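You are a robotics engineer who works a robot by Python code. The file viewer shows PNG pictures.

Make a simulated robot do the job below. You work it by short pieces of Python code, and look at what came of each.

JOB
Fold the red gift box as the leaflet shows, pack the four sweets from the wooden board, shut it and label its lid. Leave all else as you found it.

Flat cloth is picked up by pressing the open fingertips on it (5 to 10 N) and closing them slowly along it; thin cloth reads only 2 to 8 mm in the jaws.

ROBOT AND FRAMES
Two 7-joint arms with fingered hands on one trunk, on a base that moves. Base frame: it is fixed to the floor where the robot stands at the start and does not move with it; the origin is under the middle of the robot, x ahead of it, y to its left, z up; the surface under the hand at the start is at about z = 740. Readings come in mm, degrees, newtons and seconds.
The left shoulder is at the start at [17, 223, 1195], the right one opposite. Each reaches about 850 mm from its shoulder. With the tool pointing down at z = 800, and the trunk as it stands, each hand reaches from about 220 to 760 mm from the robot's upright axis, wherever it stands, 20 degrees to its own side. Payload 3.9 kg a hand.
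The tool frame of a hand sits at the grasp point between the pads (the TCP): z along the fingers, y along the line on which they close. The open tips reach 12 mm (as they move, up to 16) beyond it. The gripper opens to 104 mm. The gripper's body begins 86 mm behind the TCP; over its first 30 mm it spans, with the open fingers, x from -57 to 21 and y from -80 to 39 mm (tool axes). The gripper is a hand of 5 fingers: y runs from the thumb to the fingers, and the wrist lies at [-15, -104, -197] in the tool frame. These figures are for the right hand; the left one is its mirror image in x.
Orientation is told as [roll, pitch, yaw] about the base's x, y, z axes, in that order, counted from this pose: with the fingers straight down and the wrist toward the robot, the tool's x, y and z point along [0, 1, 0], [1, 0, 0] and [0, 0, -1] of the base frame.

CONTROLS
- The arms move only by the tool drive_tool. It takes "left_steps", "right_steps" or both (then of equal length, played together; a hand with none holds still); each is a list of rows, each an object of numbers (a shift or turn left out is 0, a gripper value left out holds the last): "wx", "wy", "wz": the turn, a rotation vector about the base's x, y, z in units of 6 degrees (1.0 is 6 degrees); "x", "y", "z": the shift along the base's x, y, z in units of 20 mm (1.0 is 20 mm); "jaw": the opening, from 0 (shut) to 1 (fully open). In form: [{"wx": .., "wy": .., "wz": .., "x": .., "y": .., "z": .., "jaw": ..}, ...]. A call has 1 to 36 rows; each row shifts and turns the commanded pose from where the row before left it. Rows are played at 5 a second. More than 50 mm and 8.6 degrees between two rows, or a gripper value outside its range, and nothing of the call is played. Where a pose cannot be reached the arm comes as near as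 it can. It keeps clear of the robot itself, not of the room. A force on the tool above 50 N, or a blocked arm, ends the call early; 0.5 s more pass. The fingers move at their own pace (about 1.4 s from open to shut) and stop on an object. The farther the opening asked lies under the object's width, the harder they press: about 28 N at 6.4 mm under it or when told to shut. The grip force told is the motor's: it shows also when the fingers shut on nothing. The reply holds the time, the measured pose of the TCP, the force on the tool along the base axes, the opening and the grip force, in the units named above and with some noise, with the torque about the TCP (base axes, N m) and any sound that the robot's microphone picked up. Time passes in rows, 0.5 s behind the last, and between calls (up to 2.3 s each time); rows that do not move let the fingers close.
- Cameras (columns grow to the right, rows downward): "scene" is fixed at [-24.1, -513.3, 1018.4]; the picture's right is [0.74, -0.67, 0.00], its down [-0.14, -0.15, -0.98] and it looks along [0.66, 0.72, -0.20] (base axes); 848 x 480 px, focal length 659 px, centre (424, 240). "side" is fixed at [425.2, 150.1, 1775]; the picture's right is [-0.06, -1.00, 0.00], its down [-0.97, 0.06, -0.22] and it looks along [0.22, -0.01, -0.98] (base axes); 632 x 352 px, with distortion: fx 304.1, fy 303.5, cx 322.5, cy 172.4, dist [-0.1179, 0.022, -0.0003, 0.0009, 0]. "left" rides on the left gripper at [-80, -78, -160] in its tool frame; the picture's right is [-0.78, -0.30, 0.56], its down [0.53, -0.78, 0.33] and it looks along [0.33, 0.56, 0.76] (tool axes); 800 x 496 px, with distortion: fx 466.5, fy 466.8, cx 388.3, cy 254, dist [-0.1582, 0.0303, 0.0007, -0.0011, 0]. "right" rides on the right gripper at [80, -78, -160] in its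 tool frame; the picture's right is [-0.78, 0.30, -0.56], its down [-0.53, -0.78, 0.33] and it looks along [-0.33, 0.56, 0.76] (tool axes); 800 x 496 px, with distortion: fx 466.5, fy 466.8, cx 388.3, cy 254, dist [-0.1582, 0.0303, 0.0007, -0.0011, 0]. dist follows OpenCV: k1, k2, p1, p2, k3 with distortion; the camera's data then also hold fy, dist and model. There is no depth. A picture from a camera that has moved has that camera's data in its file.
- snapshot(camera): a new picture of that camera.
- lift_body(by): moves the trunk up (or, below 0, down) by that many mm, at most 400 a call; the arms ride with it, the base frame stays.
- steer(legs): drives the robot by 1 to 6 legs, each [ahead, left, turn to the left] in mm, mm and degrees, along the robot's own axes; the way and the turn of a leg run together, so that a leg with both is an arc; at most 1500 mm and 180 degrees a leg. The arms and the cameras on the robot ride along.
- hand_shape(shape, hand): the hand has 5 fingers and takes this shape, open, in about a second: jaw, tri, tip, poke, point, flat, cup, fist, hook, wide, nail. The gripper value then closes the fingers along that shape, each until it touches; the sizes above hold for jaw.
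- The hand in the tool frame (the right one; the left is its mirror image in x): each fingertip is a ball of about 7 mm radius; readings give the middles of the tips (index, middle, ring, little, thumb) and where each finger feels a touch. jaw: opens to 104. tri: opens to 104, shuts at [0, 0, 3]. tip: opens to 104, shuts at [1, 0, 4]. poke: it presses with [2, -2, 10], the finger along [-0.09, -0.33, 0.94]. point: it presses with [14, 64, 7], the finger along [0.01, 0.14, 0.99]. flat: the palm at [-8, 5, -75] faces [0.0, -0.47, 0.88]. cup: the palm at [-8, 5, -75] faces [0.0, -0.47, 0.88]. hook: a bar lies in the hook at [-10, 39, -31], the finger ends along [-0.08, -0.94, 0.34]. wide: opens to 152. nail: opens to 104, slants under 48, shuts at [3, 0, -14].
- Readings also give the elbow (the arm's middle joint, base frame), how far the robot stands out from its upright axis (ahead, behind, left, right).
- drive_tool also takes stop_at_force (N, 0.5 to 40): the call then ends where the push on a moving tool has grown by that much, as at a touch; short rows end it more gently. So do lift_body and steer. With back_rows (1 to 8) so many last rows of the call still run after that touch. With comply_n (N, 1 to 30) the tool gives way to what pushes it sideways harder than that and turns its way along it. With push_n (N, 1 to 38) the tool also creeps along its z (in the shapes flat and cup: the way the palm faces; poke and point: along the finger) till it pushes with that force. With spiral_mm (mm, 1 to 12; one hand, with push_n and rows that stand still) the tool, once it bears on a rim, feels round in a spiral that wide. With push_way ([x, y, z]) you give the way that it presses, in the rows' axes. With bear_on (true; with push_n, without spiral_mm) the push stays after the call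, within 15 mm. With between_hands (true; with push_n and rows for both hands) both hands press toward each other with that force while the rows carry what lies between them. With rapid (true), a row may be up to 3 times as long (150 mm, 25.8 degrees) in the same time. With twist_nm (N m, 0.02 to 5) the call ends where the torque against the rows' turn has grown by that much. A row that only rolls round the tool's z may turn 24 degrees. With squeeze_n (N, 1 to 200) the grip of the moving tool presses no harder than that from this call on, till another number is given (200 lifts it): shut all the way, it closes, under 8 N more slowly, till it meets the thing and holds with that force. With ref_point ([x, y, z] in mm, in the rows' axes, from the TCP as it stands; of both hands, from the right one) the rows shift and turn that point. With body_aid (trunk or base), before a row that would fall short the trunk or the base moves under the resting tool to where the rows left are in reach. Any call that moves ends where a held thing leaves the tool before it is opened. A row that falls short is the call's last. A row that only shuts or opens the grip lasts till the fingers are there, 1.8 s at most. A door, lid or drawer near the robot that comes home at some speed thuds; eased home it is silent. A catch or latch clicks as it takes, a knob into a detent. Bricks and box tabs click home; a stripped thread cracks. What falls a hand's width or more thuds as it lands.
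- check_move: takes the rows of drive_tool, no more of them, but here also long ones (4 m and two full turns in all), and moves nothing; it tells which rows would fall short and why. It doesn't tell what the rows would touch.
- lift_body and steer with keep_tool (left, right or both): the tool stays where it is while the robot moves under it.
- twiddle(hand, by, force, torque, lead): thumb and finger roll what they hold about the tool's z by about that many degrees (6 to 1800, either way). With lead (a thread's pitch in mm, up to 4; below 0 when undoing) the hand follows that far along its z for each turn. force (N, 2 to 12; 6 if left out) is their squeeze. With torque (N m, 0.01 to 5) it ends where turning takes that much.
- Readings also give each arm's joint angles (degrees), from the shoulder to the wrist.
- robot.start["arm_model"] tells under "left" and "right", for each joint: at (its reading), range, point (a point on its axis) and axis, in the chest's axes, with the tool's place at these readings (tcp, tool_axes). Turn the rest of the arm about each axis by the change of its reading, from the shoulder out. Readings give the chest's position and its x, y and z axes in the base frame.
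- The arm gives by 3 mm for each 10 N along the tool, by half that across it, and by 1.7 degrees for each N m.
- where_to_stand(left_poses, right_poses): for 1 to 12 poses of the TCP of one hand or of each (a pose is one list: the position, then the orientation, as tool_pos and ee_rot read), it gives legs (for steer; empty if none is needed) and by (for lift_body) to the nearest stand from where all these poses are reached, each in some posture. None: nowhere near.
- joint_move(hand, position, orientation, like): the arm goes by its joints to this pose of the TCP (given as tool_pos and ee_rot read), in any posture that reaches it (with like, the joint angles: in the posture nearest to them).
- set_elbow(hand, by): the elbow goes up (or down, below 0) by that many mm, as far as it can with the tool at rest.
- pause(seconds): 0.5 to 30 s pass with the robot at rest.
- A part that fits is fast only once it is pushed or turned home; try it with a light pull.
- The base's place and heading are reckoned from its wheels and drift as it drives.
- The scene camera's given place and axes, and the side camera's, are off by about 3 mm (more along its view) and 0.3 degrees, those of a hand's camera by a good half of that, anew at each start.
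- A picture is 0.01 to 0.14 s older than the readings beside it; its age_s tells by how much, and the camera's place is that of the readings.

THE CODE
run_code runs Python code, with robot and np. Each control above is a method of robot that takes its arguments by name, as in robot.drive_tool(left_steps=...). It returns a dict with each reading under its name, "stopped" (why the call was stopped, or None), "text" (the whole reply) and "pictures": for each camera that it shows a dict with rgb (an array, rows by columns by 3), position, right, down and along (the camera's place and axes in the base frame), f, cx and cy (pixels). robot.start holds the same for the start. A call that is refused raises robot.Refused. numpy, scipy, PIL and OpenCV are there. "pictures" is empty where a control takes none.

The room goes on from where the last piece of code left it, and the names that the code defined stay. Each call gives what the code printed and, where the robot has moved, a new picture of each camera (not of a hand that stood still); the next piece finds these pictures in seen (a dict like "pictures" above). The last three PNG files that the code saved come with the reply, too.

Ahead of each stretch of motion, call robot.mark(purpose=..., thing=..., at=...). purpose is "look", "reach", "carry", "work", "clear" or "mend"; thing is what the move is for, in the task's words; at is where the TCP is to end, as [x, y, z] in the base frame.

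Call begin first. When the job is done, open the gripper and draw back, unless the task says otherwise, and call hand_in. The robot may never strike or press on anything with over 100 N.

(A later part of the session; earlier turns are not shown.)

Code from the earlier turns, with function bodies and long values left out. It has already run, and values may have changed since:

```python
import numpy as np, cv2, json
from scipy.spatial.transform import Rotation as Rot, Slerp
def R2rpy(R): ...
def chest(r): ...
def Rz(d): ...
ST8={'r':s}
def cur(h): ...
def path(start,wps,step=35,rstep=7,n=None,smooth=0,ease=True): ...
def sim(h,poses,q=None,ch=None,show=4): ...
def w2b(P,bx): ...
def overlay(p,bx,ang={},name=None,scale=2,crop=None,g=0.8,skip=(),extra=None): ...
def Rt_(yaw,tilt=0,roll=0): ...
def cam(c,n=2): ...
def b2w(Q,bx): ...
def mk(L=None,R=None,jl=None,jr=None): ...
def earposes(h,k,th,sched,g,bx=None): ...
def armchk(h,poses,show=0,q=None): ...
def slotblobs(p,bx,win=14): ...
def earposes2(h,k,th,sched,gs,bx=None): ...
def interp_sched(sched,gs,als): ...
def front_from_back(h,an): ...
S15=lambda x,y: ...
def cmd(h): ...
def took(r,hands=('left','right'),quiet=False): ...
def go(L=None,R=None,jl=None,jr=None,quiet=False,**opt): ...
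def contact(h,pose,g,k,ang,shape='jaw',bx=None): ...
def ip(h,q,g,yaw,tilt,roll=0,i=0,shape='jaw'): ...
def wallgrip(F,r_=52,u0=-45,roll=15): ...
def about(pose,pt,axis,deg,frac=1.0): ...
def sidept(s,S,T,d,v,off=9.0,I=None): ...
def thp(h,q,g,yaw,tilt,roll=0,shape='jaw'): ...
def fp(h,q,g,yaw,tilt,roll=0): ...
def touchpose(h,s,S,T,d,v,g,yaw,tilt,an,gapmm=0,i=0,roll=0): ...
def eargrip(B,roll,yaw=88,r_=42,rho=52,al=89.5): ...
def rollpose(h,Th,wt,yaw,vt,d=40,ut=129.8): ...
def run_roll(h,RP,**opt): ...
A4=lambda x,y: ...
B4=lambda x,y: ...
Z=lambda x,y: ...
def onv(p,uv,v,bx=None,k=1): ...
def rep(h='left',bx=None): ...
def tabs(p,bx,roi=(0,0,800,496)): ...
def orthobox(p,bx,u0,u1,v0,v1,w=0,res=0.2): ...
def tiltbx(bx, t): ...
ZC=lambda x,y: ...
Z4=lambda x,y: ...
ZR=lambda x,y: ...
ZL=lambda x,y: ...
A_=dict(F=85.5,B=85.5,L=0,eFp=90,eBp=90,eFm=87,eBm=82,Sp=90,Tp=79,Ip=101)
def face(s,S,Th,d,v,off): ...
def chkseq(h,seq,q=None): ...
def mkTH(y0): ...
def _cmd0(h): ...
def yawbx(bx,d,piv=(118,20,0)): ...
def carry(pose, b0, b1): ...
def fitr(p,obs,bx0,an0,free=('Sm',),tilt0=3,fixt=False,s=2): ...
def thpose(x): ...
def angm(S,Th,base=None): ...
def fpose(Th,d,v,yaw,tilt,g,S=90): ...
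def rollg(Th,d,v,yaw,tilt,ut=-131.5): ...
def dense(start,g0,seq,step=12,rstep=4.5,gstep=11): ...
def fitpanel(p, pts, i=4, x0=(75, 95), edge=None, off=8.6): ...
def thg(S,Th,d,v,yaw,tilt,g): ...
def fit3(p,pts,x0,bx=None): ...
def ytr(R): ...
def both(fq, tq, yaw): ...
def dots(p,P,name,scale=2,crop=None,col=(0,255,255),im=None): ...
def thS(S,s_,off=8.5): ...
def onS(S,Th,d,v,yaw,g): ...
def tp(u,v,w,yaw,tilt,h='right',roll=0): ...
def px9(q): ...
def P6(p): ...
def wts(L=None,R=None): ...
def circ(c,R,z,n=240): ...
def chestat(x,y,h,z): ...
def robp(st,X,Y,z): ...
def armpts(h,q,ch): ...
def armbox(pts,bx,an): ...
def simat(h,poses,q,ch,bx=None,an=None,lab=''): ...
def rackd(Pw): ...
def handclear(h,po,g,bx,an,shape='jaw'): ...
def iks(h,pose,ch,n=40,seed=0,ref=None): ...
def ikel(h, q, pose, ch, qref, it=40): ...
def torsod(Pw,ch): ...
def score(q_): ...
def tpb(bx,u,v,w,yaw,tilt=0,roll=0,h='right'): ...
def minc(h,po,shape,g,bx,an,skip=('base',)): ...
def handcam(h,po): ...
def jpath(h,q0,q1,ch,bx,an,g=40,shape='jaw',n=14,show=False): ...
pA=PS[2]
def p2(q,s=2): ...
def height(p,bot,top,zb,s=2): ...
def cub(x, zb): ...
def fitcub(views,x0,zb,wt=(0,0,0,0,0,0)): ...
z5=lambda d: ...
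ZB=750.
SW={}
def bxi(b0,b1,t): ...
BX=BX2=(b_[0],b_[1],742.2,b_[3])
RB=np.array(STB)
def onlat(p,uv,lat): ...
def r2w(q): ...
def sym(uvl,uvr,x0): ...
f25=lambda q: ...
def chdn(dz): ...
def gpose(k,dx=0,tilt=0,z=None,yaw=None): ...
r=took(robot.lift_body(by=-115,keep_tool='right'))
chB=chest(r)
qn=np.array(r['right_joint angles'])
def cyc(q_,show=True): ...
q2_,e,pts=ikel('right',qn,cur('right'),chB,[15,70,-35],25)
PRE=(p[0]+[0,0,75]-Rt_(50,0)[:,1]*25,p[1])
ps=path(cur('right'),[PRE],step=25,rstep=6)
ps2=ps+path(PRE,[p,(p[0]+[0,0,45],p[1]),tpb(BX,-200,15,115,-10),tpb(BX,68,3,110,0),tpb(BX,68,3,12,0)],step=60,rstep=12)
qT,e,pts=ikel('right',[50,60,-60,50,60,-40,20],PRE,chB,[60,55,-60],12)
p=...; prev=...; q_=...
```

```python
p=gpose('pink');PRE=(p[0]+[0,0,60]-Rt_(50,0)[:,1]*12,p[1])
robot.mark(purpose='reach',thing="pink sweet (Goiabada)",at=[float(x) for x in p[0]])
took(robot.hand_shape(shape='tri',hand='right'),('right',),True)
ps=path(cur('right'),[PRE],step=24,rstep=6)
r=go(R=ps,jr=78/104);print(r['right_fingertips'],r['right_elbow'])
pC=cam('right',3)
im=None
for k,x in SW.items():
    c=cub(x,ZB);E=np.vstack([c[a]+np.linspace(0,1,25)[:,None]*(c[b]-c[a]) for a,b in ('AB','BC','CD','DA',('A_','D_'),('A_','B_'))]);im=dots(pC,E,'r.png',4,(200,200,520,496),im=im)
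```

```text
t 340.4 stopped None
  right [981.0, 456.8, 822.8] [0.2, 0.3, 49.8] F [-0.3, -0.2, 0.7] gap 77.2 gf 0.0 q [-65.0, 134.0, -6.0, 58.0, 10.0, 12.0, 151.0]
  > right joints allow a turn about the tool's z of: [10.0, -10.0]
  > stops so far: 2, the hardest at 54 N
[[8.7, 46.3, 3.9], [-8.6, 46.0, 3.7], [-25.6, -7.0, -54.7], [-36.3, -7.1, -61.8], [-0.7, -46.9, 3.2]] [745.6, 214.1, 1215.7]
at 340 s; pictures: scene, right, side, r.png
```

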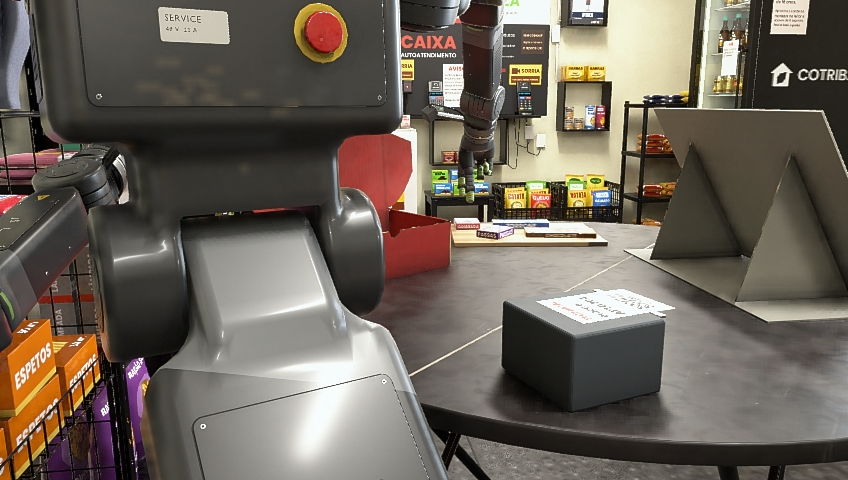

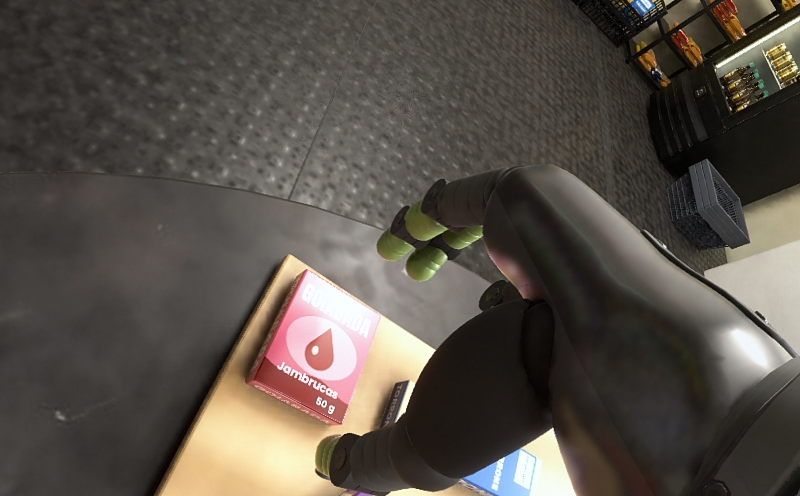

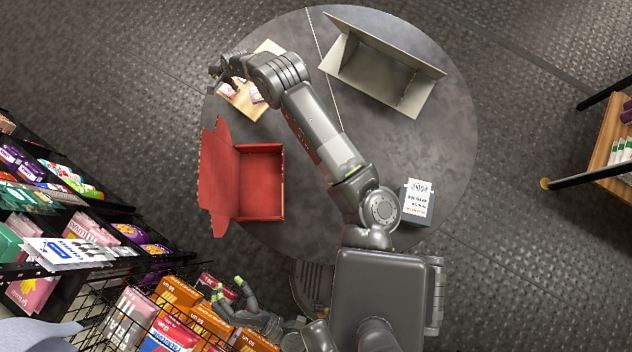

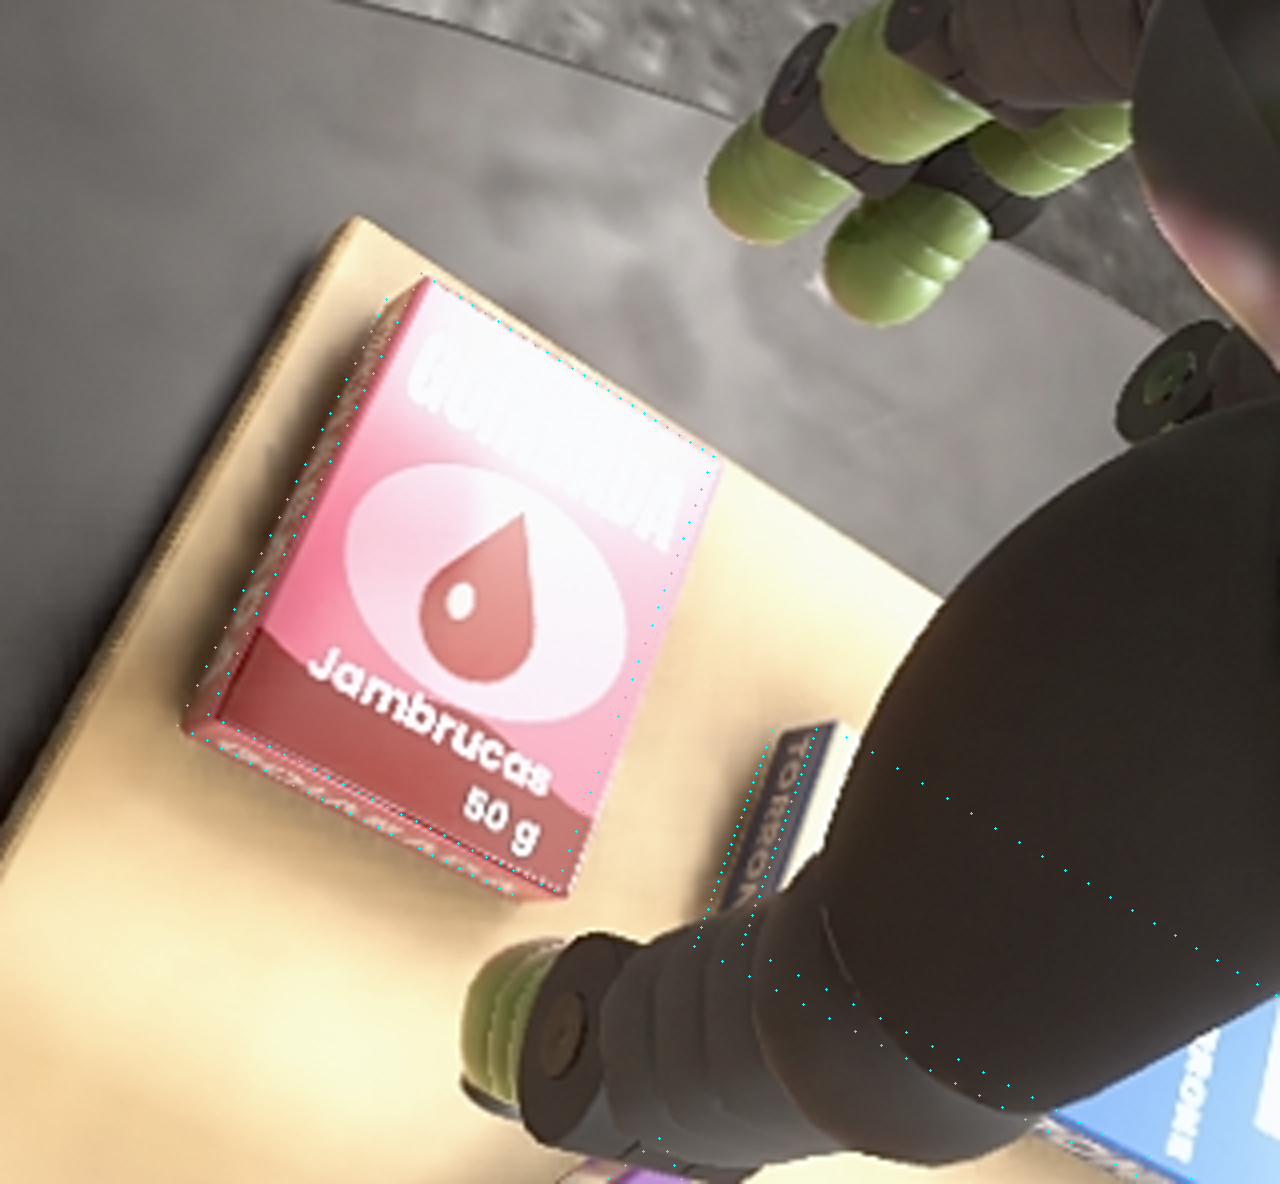

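```python
oC={k:p2(v,4)+[200,200] for k,v in dict(A=(217,718),B=(428,278),C=(723,462),D=(569,896),A_=(181,726),B_=(386,304),D_=(522,900)).items()}
oA=z5(dict(A=(186,196),B=(365,72),C=(556,245),D=(396,384),A_=(160,243),D_=(369,429)))
for zb in (748,750,752): print(zb,end=' ');x=fitcub([(pA,oA),(pC,oC)],SW['pink'],zb)
SW['pink']=fitcub([(pC,oC)],SW['pink'],ZB)
p=gpose('pink')
def carrypath(p,u,v,w,lift=40):
    up_=(p[0]+[0,0,lift],p[1]);via=tpb(BX,-215,0,112,-14);o1=tpb(BX,-90,v,112,-3);over=tpb(BX,u-8,v,100,0);dn=tpb(BX,u,v,w+45,0)
    return path(p,[up_,via,o1,over,dn,tpb(BX,u,v,w,0)],step=30,rstep=6,smooth=2)
ps=carrypath(p,68,3,20);print(len(ps))
full=path(cur('right'),[p],step=25)+ps;print(robot.check_move(**mk(R=full))['text'][:500])
print(np.round([minc('right',q,'tri',66,BX,A_) for q in ps]));print([w2b(q[0],BX).round().astype(int).tolist() for q in ps])
```

```text
748 [990.  465.3  49.8  50.9  64.8  14.5] rms 0.89
750 [989.4 465.1  49.9  50.7  64.6  13.3] rms 0.6
752 [988.8 464.8  49.9  50.5  64.4  12.1] rms 0.63
[989.7 465.   49.9  51.   64.7  13.1] rms 0.26
22
right hand would fall short: row 1, 2, 3, 4, 22 (row 1: joint 1 at its end (1 is at the shoulder); short by 5.0 mm and 0.0 degrees; another posture of the arm reaches the last pose; with body_aid the robot looks for a place from which the rows are in reach)
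right fingertips at the last pose, as now bent (base frame): [[547.0, 402.0, 757.0], [565.0, 401.0, 757.0], [577.0, 347.0, 816.0], [588.0, 345.0, 823.0], [550.0, 309.0, 758.0]]
[47. 40. 29. 27. 42. 62. 65. 53. 35. 25. 26. 22. 20. 27. 27. 27. 27. 27.
 26. 25. 24. 22.]
[[-360, -132, 37], [-353, -125, 54], [-338, -112, 66], [-319, -94, 75], [-298, -76, 82], [-278, -57, 89], [-257, -38, 97], [-236, -21, 104], [-213, -7, 109], [-187, -1, 111], [-159, 1, 112], [-131, 2, 112], [-102, 3, 111], [-74, 3, 110], [-45, 3, 108], [-16, 3, 106], [12, 3, 103], [37, 3, 97], [55, 3, 84], [65, 3, 63], [68, 3, 40], [68, 3, 20]]
at 340 s; pictures: scene, side
```

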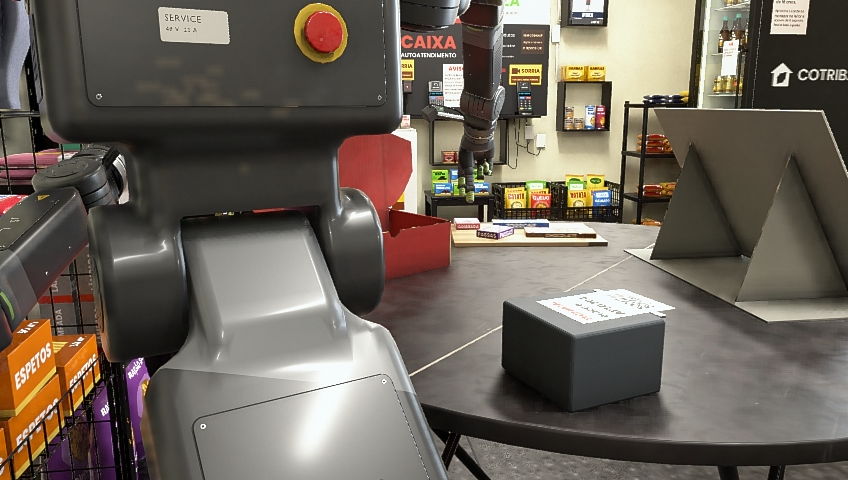

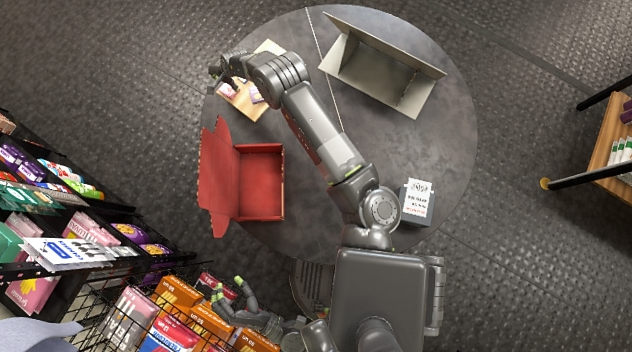

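```python
qn=np.array(ST8['r']['right_joint angles']);chB=chest(ST8['r'])
PRE2=(p[0]+[0,0,105]-Rt_(50,0)[:,1]*25,p[1])
qT,e,pts=ikel('right',[50,60,-60,50,60,-40,20],PRE2,chB,[40,70,-40],12);print(qT.round())
def jdev(h,q0,q1,ch):
    P=np.array([armpts(h,np.array(q0)+(np.array(q1)-q0)*t,ch)[1][0] for t in np.linspace(0,1,21)]);d=P[-1]-P[0];t=np.clip((P-P[0])@d/(d@d+1e-9),0,1)
    return round(np.linalg.norm(P-P[0]-t[:,None]*d,axis=1).max()),round(min(P[0,2],P[-1,2])-P[:,2].min())
for P_,yw,tl in (([940,330,900],50,5),([920,270,900],50,5),([925,220,905],55,10),([880,230,900],50,5),([900,180,900],45,5),([860,280,930],50,0)):
    pose=(np.array(P_,float),Rt_(yw,tl));o=sim('right',path(cur('right'),[pose],step=24,rstep=6),show=0);q_=o[-1][0]
    print(P_,q_.round(),round(o[-1][1]),'dev,sink',jdev('right',q_,qT,chB),end=' ');jpath('right',q_,qT,chB,BX,A_,78,'tri')
    qS,e,pts=ikel('right',[10,70,-30,100,40,-60,30],pose,chB,[15,75,-30],12);print('      same pose',qS.round(),jdev('right',q_,qS,chB),end=' ');jpath('right',q_,qS,chB,BX,A_,78,'tri')
```

```text
[ 45.  71. -38.  67.  60. -55.  24.]
[940, 330, 900] [-16. 127. -37.  99.   3.  -7. 140.] 0 dev,sink (126, 0) right armrack,armeasel,armbox,handrack,handbox,handeasel,height [540. 226. 179. 593.  79. 186. 122.]
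      same pose [ 12. 110. -42.  99.  64. -23.  60.] (27, 0) right armrack,armeasel,armbox,handrack,handbox,handeasel,height [540. 263. 257. 631. 134. 221. 153.]
[920, 270, 900] [  1. 126. -52. 109.  -3. -10. 138.] 0 dev,sink (102, 0) right armrack,armeasel,armbox,handrack,handbox,handeasel,height [540. 227. 179. 593.  79. 198. 122.]
      same pose [ 14. 121. -56. 109.  37. -13.  91.] (5, 0) right armrack,armeasel,armbox,handrack,handbox,handeasel,height [540. 252. 303. 648. 166. 200. 153.]
[925, 220, 905] [ 31. 124. -75. 111. -16.  -6. 133.] 0 dev,sink (101, 0) right armrack,armeasel,armbox,handrack,handbox,handeasel,height [540. 211. 179. 593.  79. 167. 122.]
      same pose [ 34. 123. -77. 111.   1.  -6. 114.] (0, 0) right armrack,armeasel,armbox,handrack,handbox,handeasel,height [540. 211. 332. 687. 190. 167. 154.]
[880, 230, 900] [ 11. 129. -63. 120.  -9. -15. 139.] 0 dev,sink (93, 0) right armrack,armeasel,armbox,handrack,handbox,handeasel,height [540. 229. 179. 593.  79. 201. 122.]
      same pose [ 19. 127. -66. 120.  10. -15. 118.] (1, 0) right armrack,armeasel,armbox,handrack,handbox,handeasel,height [540. 263. 310. 637. 145. 208. 153.]
[900, 180, 900] [ 21. 130. -74. 119. -12. -13. 141.] 0 dev,sink (93, 0) right armrack,armeasel,armbox,handrack,handbox,handeasel,height [540. 229. 179. 593.  79. 162. 122.]
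      same pose [ 24. 130. -76. 119.  -3. -13. 130.] (0, 0) right armrack,armeasel,armbox,handrack,handbox,handeasel,height [540. 231. 334. 675. 183. 164. 153.]
[860, 280, 930] [ -6. 139. -47. 118.   4.  -9. 143.] 0 dev,sink (122, 0) right armrack,armeasel,armbox,handrack,handbox,handeasel,height [540. 229. 179. 593.  79. 212. 122.]
      same pose [ 19. 124. -50. 118.  63. -25.  70.] (21, 0) right armrack,armeasel,armbox,handrack,handbox,handeasel,height [540. 313. 275. 599. 125. 239. 186.]
at 340 s; pictures: none, as the robot has not moved
```

```python
pose=(np.array([935,320,895.]),Rt_(50,5))
robot.mark(purpose='mend',thing="right arm's posture (first joint at its end), then pink sweet",at=[float(x) for x in PRE2[0]])
r=go(R=path(cur('right'),[pose],step=28,rstep=6))
q_=np.array(r['right_joint angles']);dv=jdev('right',q_,qT,chB);print(dv);jpath('right',q_,qT,chB,BX,A_,78,'tri')
if dv[0]<170 and dv[1]<10:
    try:
        r=took(robot.joint_move(hand='right',position=[float(x) for x in PRE2[0]],orientation=[float(x) for x in R2rpy(PRE2[1])],like=[float(x) for x in qT]),('right',));print(r['right_elbow'])
    except robot.Refused as e: print('refused',e)
full=path(cur('right'),[(p[0]+[0,0,40],p[1]),p],step=25)+carrypath(p,68,3,12);print(robot.check_move(**mk(R=full))['text'][:300])
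```

```text
t 342.9 stopped None
  right [934.8, 320.5, 893.1] [-0.1, -5.0, 49.9] F [0.8, -0.4, -0.4] gap 77.2 gf 0.0 q [-15.0, 126.0, -38.0, 100.0, -3.0, -8.0, 145.0]
  > right joints allow a turn about the tool's z of: [160.0, -360.0]
  > stops so far: 2, the hardest at 54 N
(125, 0)
right armrack,armeasel,armbox,handrack,handbox,handeasel,height [540. 226. 179. 593.  79. 188. 121.]
t 345.9 stopped None
  right [973.4, 445.4, 866.4] [0.1, 0.1, 49.7] F [0.2, -0.4, -0.9] gap 77.2 gf 0.0 q [44.0, 70.0, -34.0, 67.0, 59.0, -56.0, 23.0]
  > stops so far: 2, the hardest at 54 N
[790.3, 81.4, 1066.6]
every row is in reach
right fingertips at the last pose, as now bent (base frame): [[546.0, 402.0, 751.0], [564.0, 401.0, 751.0], [577.0, 347.0, 810.0], [588.0, 345.0, 817.0], [550.0, 309.0, 751.0]]
at 346 s; pictures: scene, right, side
```

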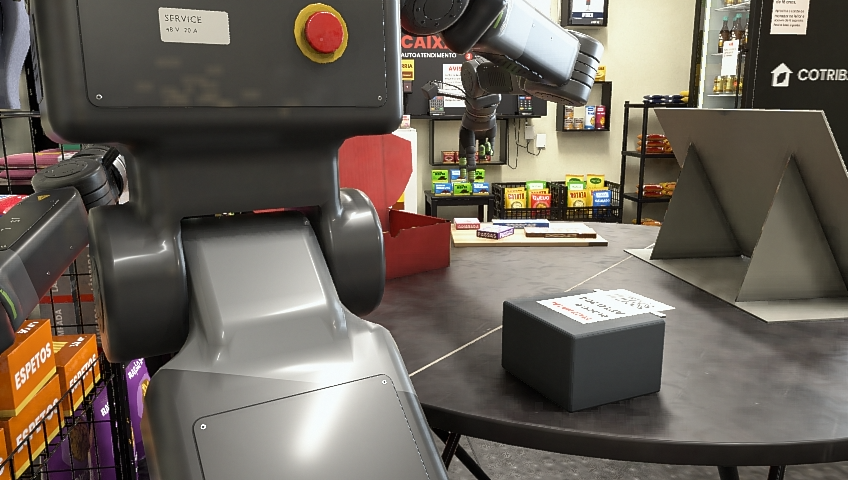

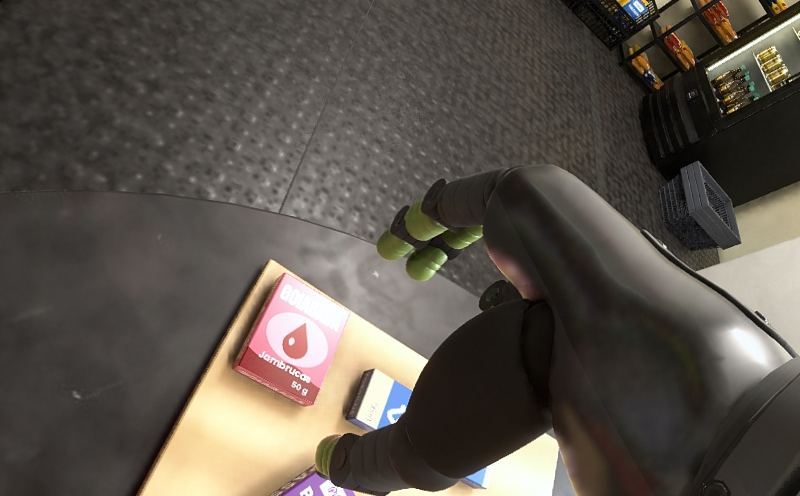

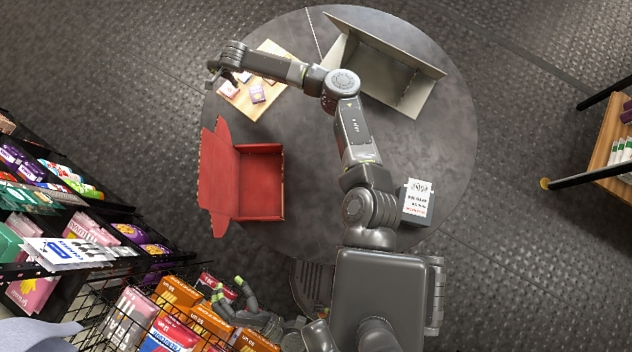

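```python
p=gpose('pink');ZB=750.5
robot.mark(purpose='reach',thing="pink sweet (Goiabada)",at=[float(x) for x in p[0]])
a=(p[0]+[0,0,7],p[1])
r=go(R=path(cur('right'),[(p[0]+[0,0,45],p[1]),a],step=24,smooth=1),quiet=True);print(cur('right')[0].round(1),a[0].round(1))
P0=a[0];ps=[(P0-[0,0,d],p[1]) for d in (3,6,9,11)]
kw=mk(R=ps);kw['right_steps']+=[dict(z=1.6/20),dict(jaw=0)]
r=took(robot.drive_tool(**kw,stop_at_force=2.5,back_rows=2,squeeze_n=10),('right',))
print(r['right_fingertips'],r['right_touch'])
```

```text
[990.3 466.  767. ] [989.7 465.  768.5]
t 349.3 stopped stopped in row 6 (right hand): the force on the tool changed by as much as was asked; the commanded pose now lies on the row's line, as far along as the tool got
  right [989.5, 465.3, 761.0] [-0.3, 0.2, 49.7] F [1.2, 0.9, 1.6] gap 65.9 gf 0.1 q [45.0, 56.0, -35.0, 45.0, 57.0, -44.0, 12.0]
  > right_touch: [[12.2, 40.7, 11.4], [-4.2, 41.8, 11.8], -, -, [3.0, -44.0, 9.6]]
  > right joints allow a turn about the tool's z of: [60.0, -20.0]
  > stops so far: 2, the hardest at 54 N
  > stopped in row 6 (right hand): the force on the tool changed by as much as was asked; the commanded pose now lies on the row's line, as far along as the tool got
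[[9.7, 39.4, 4.3], [-8.7, 42.0, 4.0], [-25.6, -7.0, -54.7], [-36.3, -7.1, -61.8], [1.0, -40.7, 3.1]] [[12.2, 40.7, 11.4], [-4.2, 41.8, 11.8], None, None, [3.0, -44.0, 9.6]]
at 349 s; pictures: scene, right, side
```

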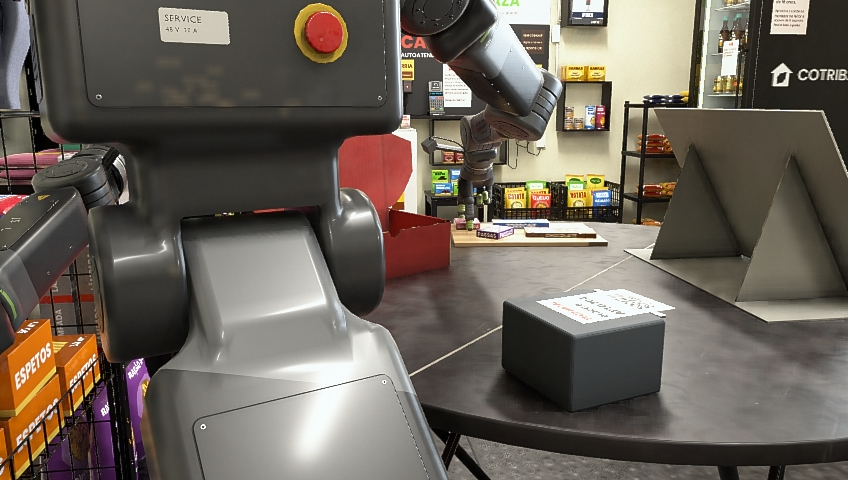

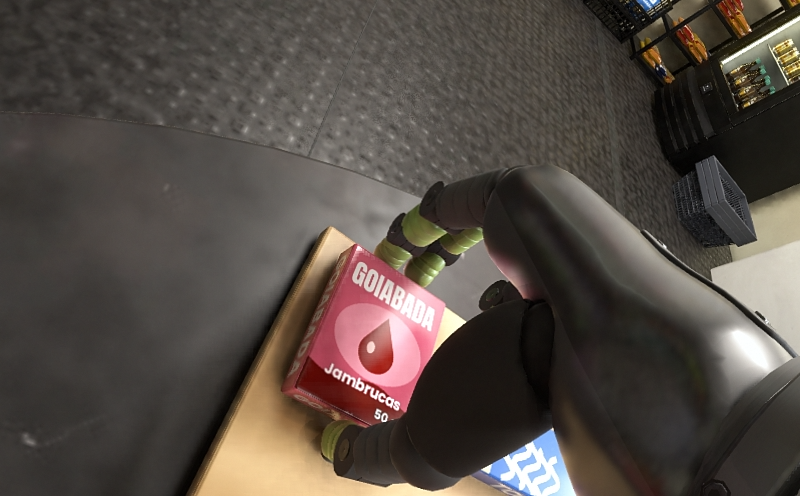

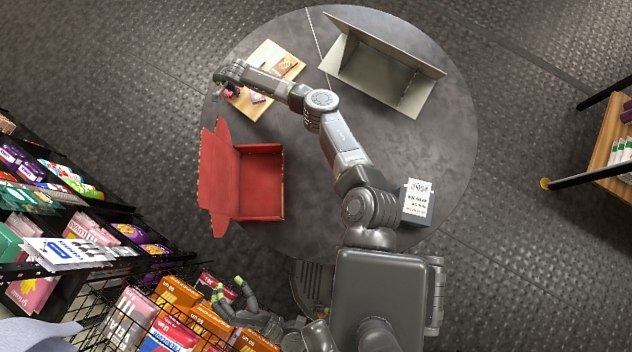

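```python
ZB=749.7
r=took(robot.drive_tool(right_steps=[dict(z=1.6/20,jaw=0),dict(jaw=0),dict(jaw=0)],squeeze_n=10),('right',))
print(r['right_fingertips'],r['right_touch'])
```

```text
t 350.6 stopped None
  right [990.5, 465.1, 761.5] [-0.3, 0.1, 49.7] F [-0.6, 0.0, -0.7] gap 60.7 gf 10.0 q [45.0, 57.0, -35.0, 46.0, 57.0, -44.0, 13.0]
  > left_mean force: [0.09, -0.06, -0.11]
  > right_mean force: [0.31, 0.36, -0.02]
  > right_touch: [[9.6, 33.7, 4.5], [-8.7, 34.0, 3.7], -, -, [0.3, -31.5, 3.2]]
  > right joints allow a turn about the tool's z of: [60.0, -20.0]
  > stops so far: 2, the hardest at 54 N
[[8.8, 38.9, 3.5], [-8.7, 39.1, 3.9], [-24.3, -7.3, -63.6], [-36.9, -5.8, -69.0], [-0.3, -36.9, 2.5]] [[9.6, 33.7, 4.5], [-8.7, 34.0, 3.7], None, None, [0.3, -31.5, 3.2]]
at 351 s; pictures: scene, right, side
```

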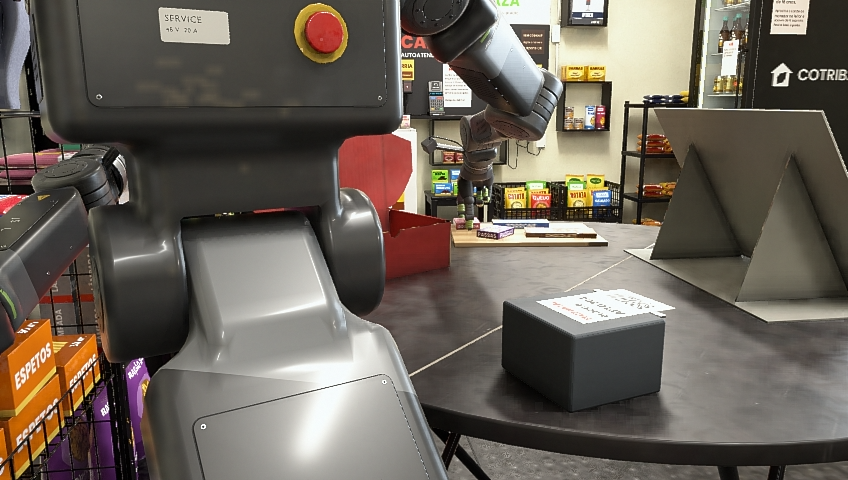

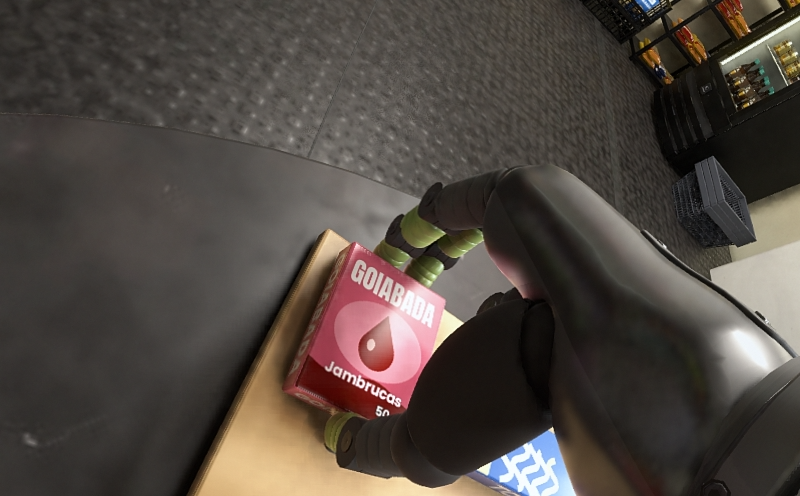

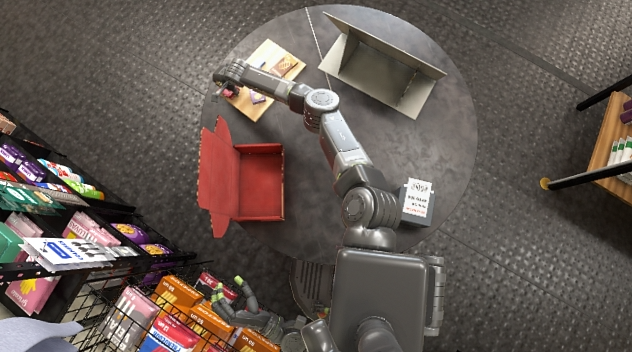

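```python
ps=carrypath(cur('right'),68,2,15);print(len(ps),min(minc('right',q,'tri',62,BX,A_) for q in ps).round())
robot.mark(purpose='carry',thing="pink sweet into the red gift box",at=[float(x) for x in ps[-1][0]])
r=go(R=ps,jr=0);rep('right');print(r['right_elbow'])
PS=[cam('side',2),cam('right',3)]
overlay(PS[1],BX,A_,'r.png',1.6,skip=('eFp','eFm','eBp','eBm'))
```

```text
22 20.0
t 355.4 stopped None
  right [551.5, 356.4, 757.5] [0.0, -0.3, 86.6] F [0.1, -0.2, -1.2] gap 60.6 gf 10.1 q [17.0, 66.0, -50.0, 132.0, 17.0, -61.0, 62.0]
  > right_touch: [[9.7, 33.4, 4.1], [-8.7, 34.4, 4.7], -, -, [0.1, -32.2, 2.6]]
  > right joints allow a turn about the tool's z of: [60.0, -240.0]
  > stops so far: 2, the hardest at 54 N
left F [-0.35 -0.82  0.1 ] M [-0.01 -0.01  0.01] tcp [300.2 -24.1 227.7]
right F [-0.11  0.19 -1.2 ] M [-0.01 -0.01  0.  ] tcp [69.   1.9 15.3]
 y [ 38.1  39.1  -5.   -5.2 -36.9] tips [[78.4, -36.2, 12.1], [60.3, -37.3, 11.6], [44.1, 7.2, 80.5], [31.6, 7.4, 85.5], [68.6, 38.8, 12.6]]
 touch [[9.7, 33.4, 4.1], [-8.7, 34.4, 4.7], None, None, [0.1, -32.2, 2.6]]
[770.6, 40.9, 1006.3]
at 355 s; pictures: scene, right, side, r.png
```

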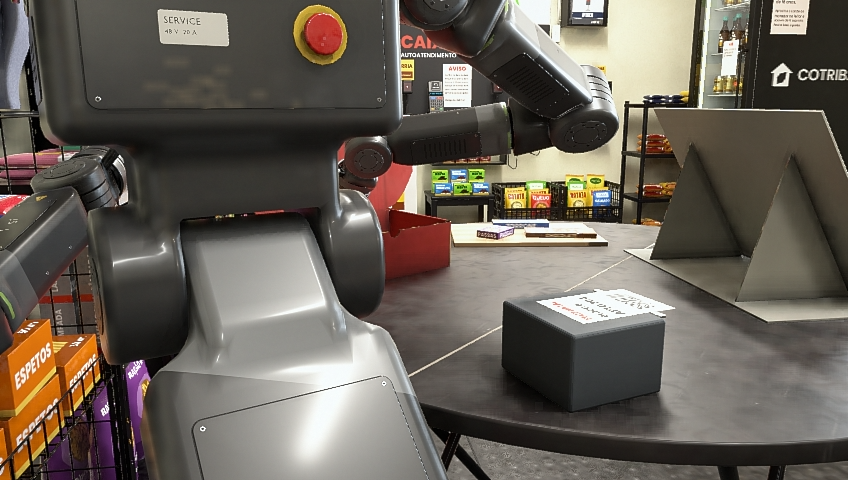

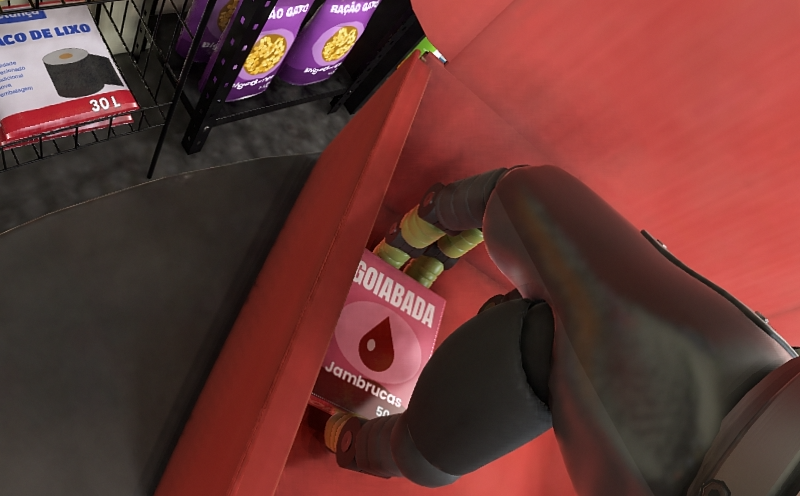

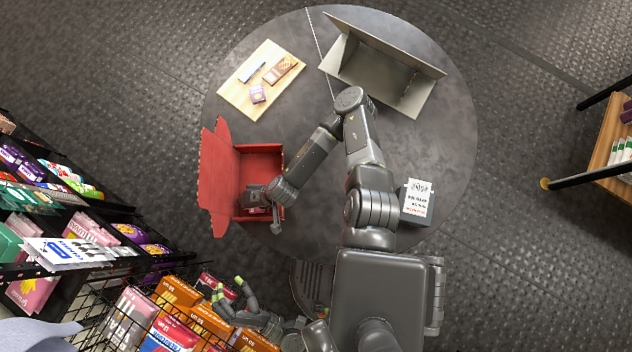

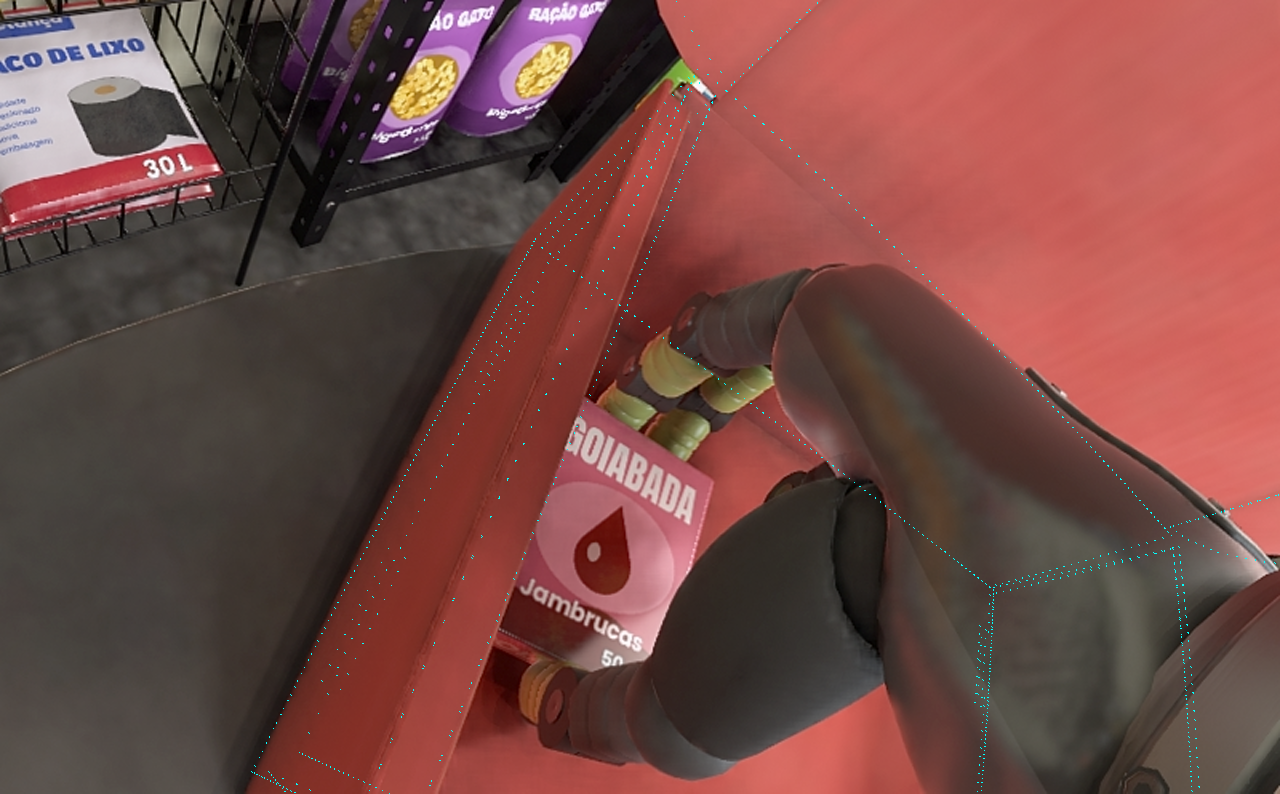

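```python
def retpath(p0,p,g):
    u,v,w=w2b(p0[0],BX)
    return path(p0,[tpb(BX,u,v,w+50,0),tpb(BX,u-12,v+2,105,0),tpb(BX,-100,8,110,0),(b2w([-215,10,105],BX),Slerp([0,1],Rot.from_matrix([tpb(BX,0,0,0,0)[1],p[1]]))(0.45).as_matrix()),(p[0]+[0,0,50],p[1]),p],step=32,rstep=6,smooth=2)
P0,R0c=cur('right');dn=(P0-[0,0,3.2],R0c)
p=gpose('purple',z=ZB+14)
ps=retpath(dn,p,60);gs=[74]*8+[61]*(len(ps)-8)
print(len(ps),np.round([minc('right',q,'tri',g,BX,A_) for q,g in zip(ps,gs)]))
print(robot.check_move(**mk(R=[dn]+ps))['text'][:200]);o=armchk('right',ps)
robot.mark(purpose='carry',thing="pink sweet into the red gift box",at=[float(x) for x in dn[0]])
r=go(R=[dn,dn],jr=[0,74/104],quiet=True);print(r['right_wrist_force'],r['right_finger_gap'],w2b(cur('right')[0],BX).round(1))
robot.mark(purpose='reach',thing="purple sweet (Passas)",at=[float(x) for x in p[0]])
r=go(R=ps,jr=[g/104 for g in gs]);print(p[0].round(1))
pC=cam('right',2);im=None
for k,x in SW.items():
    if k=='pink': continue
    c=cub(x,ZB);E=np.vstack([c[a]+np.linspace(0,1,25)[:,None]*(c[b]-c[a]) for a,b in ('AB','BC','CD','DA',('A_','D_'),('A_','B_'))]);im=dots(pC,E,'r.png',3,(200,200,600,496),im=im)
```

```text
19 [ 21.  23.  25.  26.  27.  28.  29.  29.  18.  19.  33.  36.  44.  62.
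  85. 107. 126. 135. 140.]
every row is in reach
right fingertips at the last pose, as now bent (base frame): [[946.0, 394.0, 759.0], [964.0, 399.0, 760.0], [989.0, 360.0, 829.0], [1001.0, 362.0, 834.0], [972.0, 323.0, 761.0]]
right err 0.1 rack 474 easel 183 block 270 qend [ 36.  71. -44.  45. 123. -55. -73.] elbow [ 102. -533. 1056.]
[-0.3, 0.5, 1.1] 75.0 [69.   0.4 13.1]
t 362.0 stopped None
  right [964.4, 357.0, 761.3] [0.4, 0.3, 102.8] F [0.4, -0.2, 1.2] gap 61.2 gf 0.0 q [36.0, 71.0, -44.0, 44.0, 122.0, -56.0, -73.0]
  > right_touch: [-, [-12.7, 37.0, 12.4], -, -, -]
  > right joints allow a turn about the tool's z of: [30.0, -10.0]
  > stops so far: 2, the hardest at 54 N
[963.3 360.  763.7]
at 362 s; pictures: scene, right, side, r.png
```

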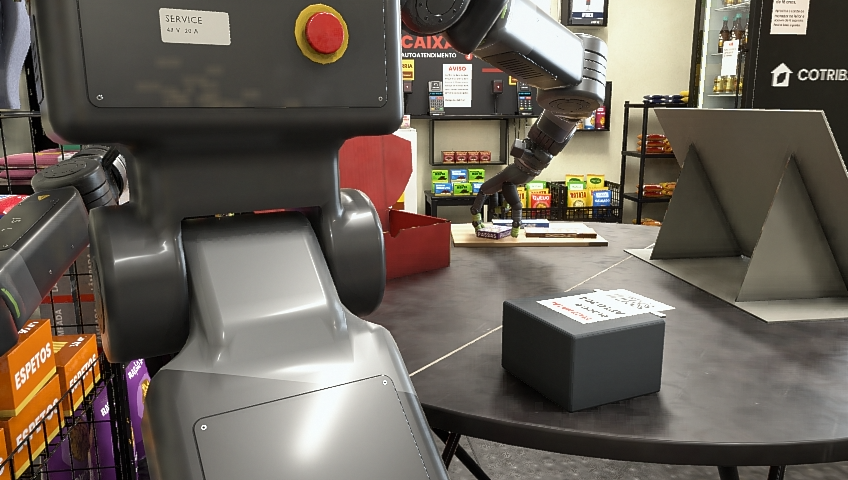

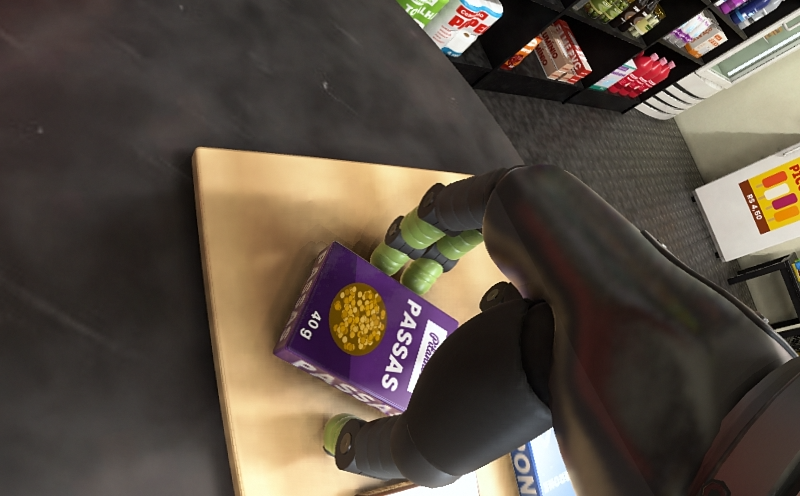

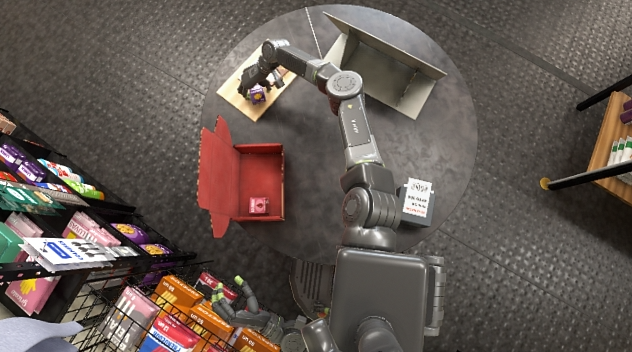

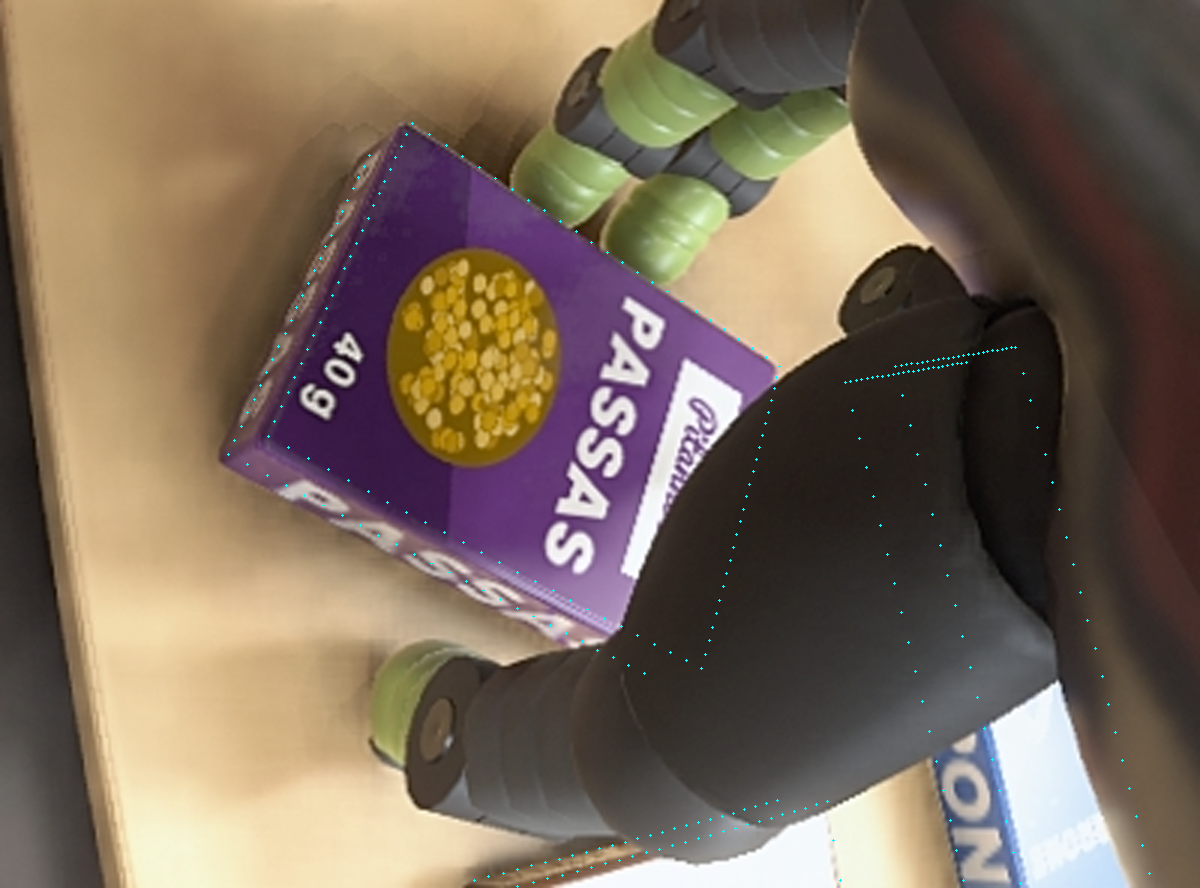

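```python
d=np.array([-1.2,2.2,1.0])/20
r=took(robot.drive_tool(right_steps=[dict(x=d[0],y=d[1],z=d[2]),dict(jaw=0),dict(jaw=0)],squeeze_n=10),('right',))
print(r['right_touch'])
if 42<r['right_finger_gap']<51 and r['right_finger_force']>7:
    hz=cur('right')[0][2]-ZB
    def carrypath(p,u,v,w,lift=45):
        up_=(p[0]+[0,0,lift],p[1]);Rb=tpb(BX,0,0,0,0)[1]
        via=(b2w([-215,5,112],BX),Slerp([0,1],Rot.from_matrix([p[1],Rb]))(0.62).as_matrix());o1=tpb(BX,-110,v+2,114,0);over=tpb(BX,u-8,v,104,0);dn=tpb(BX,u,v,w+42,0)
        return path(p,[up_,via,o1,over,dn,tpb(BX,u,v,w,0)],step=31,rstep=6,smooth=2)
    ps=carrypath(cur('right'),66,1,hz+13.3+3);print(len(ps),min(minc('right',q,'tri',48,BX,A_) for q in ps).round(),hz,robot.check_move(**mk(R=ps))['text'][:30])
    robot.mark(purpose='carry',thing="purple sweet into the red gift box",at=[float(x) for x in ps[-1][0]])
    r=go(R=ps,jr=0);rep('right')
```

```text
t 363.4 stopped None
  right [962.8, 358.9, 762.4] [0.2, 0.4, 102.8] F [-0.4, -0.1, -0.6] gap 45.5 gf 9.7 q [37.0, 71.0, -44.0, 44.0, 122.0, -56.0, -73.0]
  > left_mean force: [0.06, 0.13, 0.49]
  > right_mean force: [-0.07, -0.08, -0.09]
  > right_touch: [[9.1, 25.7, 4.6], [-9.0, 25.0, 4.0], -, -, [0.2, -25.0, 3.5]]
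  > right joints allow a turn about the tool's z of: [30.0, -10.0]
  > stops so far: 2, the hardest at 54 N
[[9.1, 25.7, 4.6], [-9.0, 25.0, 4.0], None, None, [0.2, -25.0, 3.5]]
19 22.0 12.699999999999932 every row is in reach
right fi
t 367.8 stopped None
  right [554.0, 356.1, 772.1] [0.0, 0.1, 86.4] F [0.6, -0.5, -0.6] gap 44.5 gf 9.8 q [14.0, 66.0, -44.0, 133.0, 20.0, -63.0, 59.0]
  > right_touch: [[8.3, 24.6, 4.0], [-7.6, 24.4, 4.7], -, -, [0.3, -25.6, 3.1]]
  > right joints allow a turn about the tool's z of: [90.0, -240.0]
  > stops so far: 2, the hardest at 54 N
left F [ 0.71 -0.16 -0.5 ] M [ 0.   -0.01  0.01] tcp [300.2 -24.  227.4]
right F [-0.63  0.46 -0.6 ] M [ 0.03  0.   -0.01] tcp [66.4  2.  29.9]
 y [ 28.9  29.3  -4.1  -5.1 -30.8] tips [[75.5, -26.9, 26.2], [58.5, -27.3, 26.8], [41.0, 6.1, 94.4], [29.4, 7.1, 99.7], [66.2, 32.8, 27.5]]
 touch [[8.3, 24.6, 4.0], [-7.6, 24.4, 4.7], None, None, [0.3, -25.6, 3.1]]
at 368 s; pictures: scene, right, side
```

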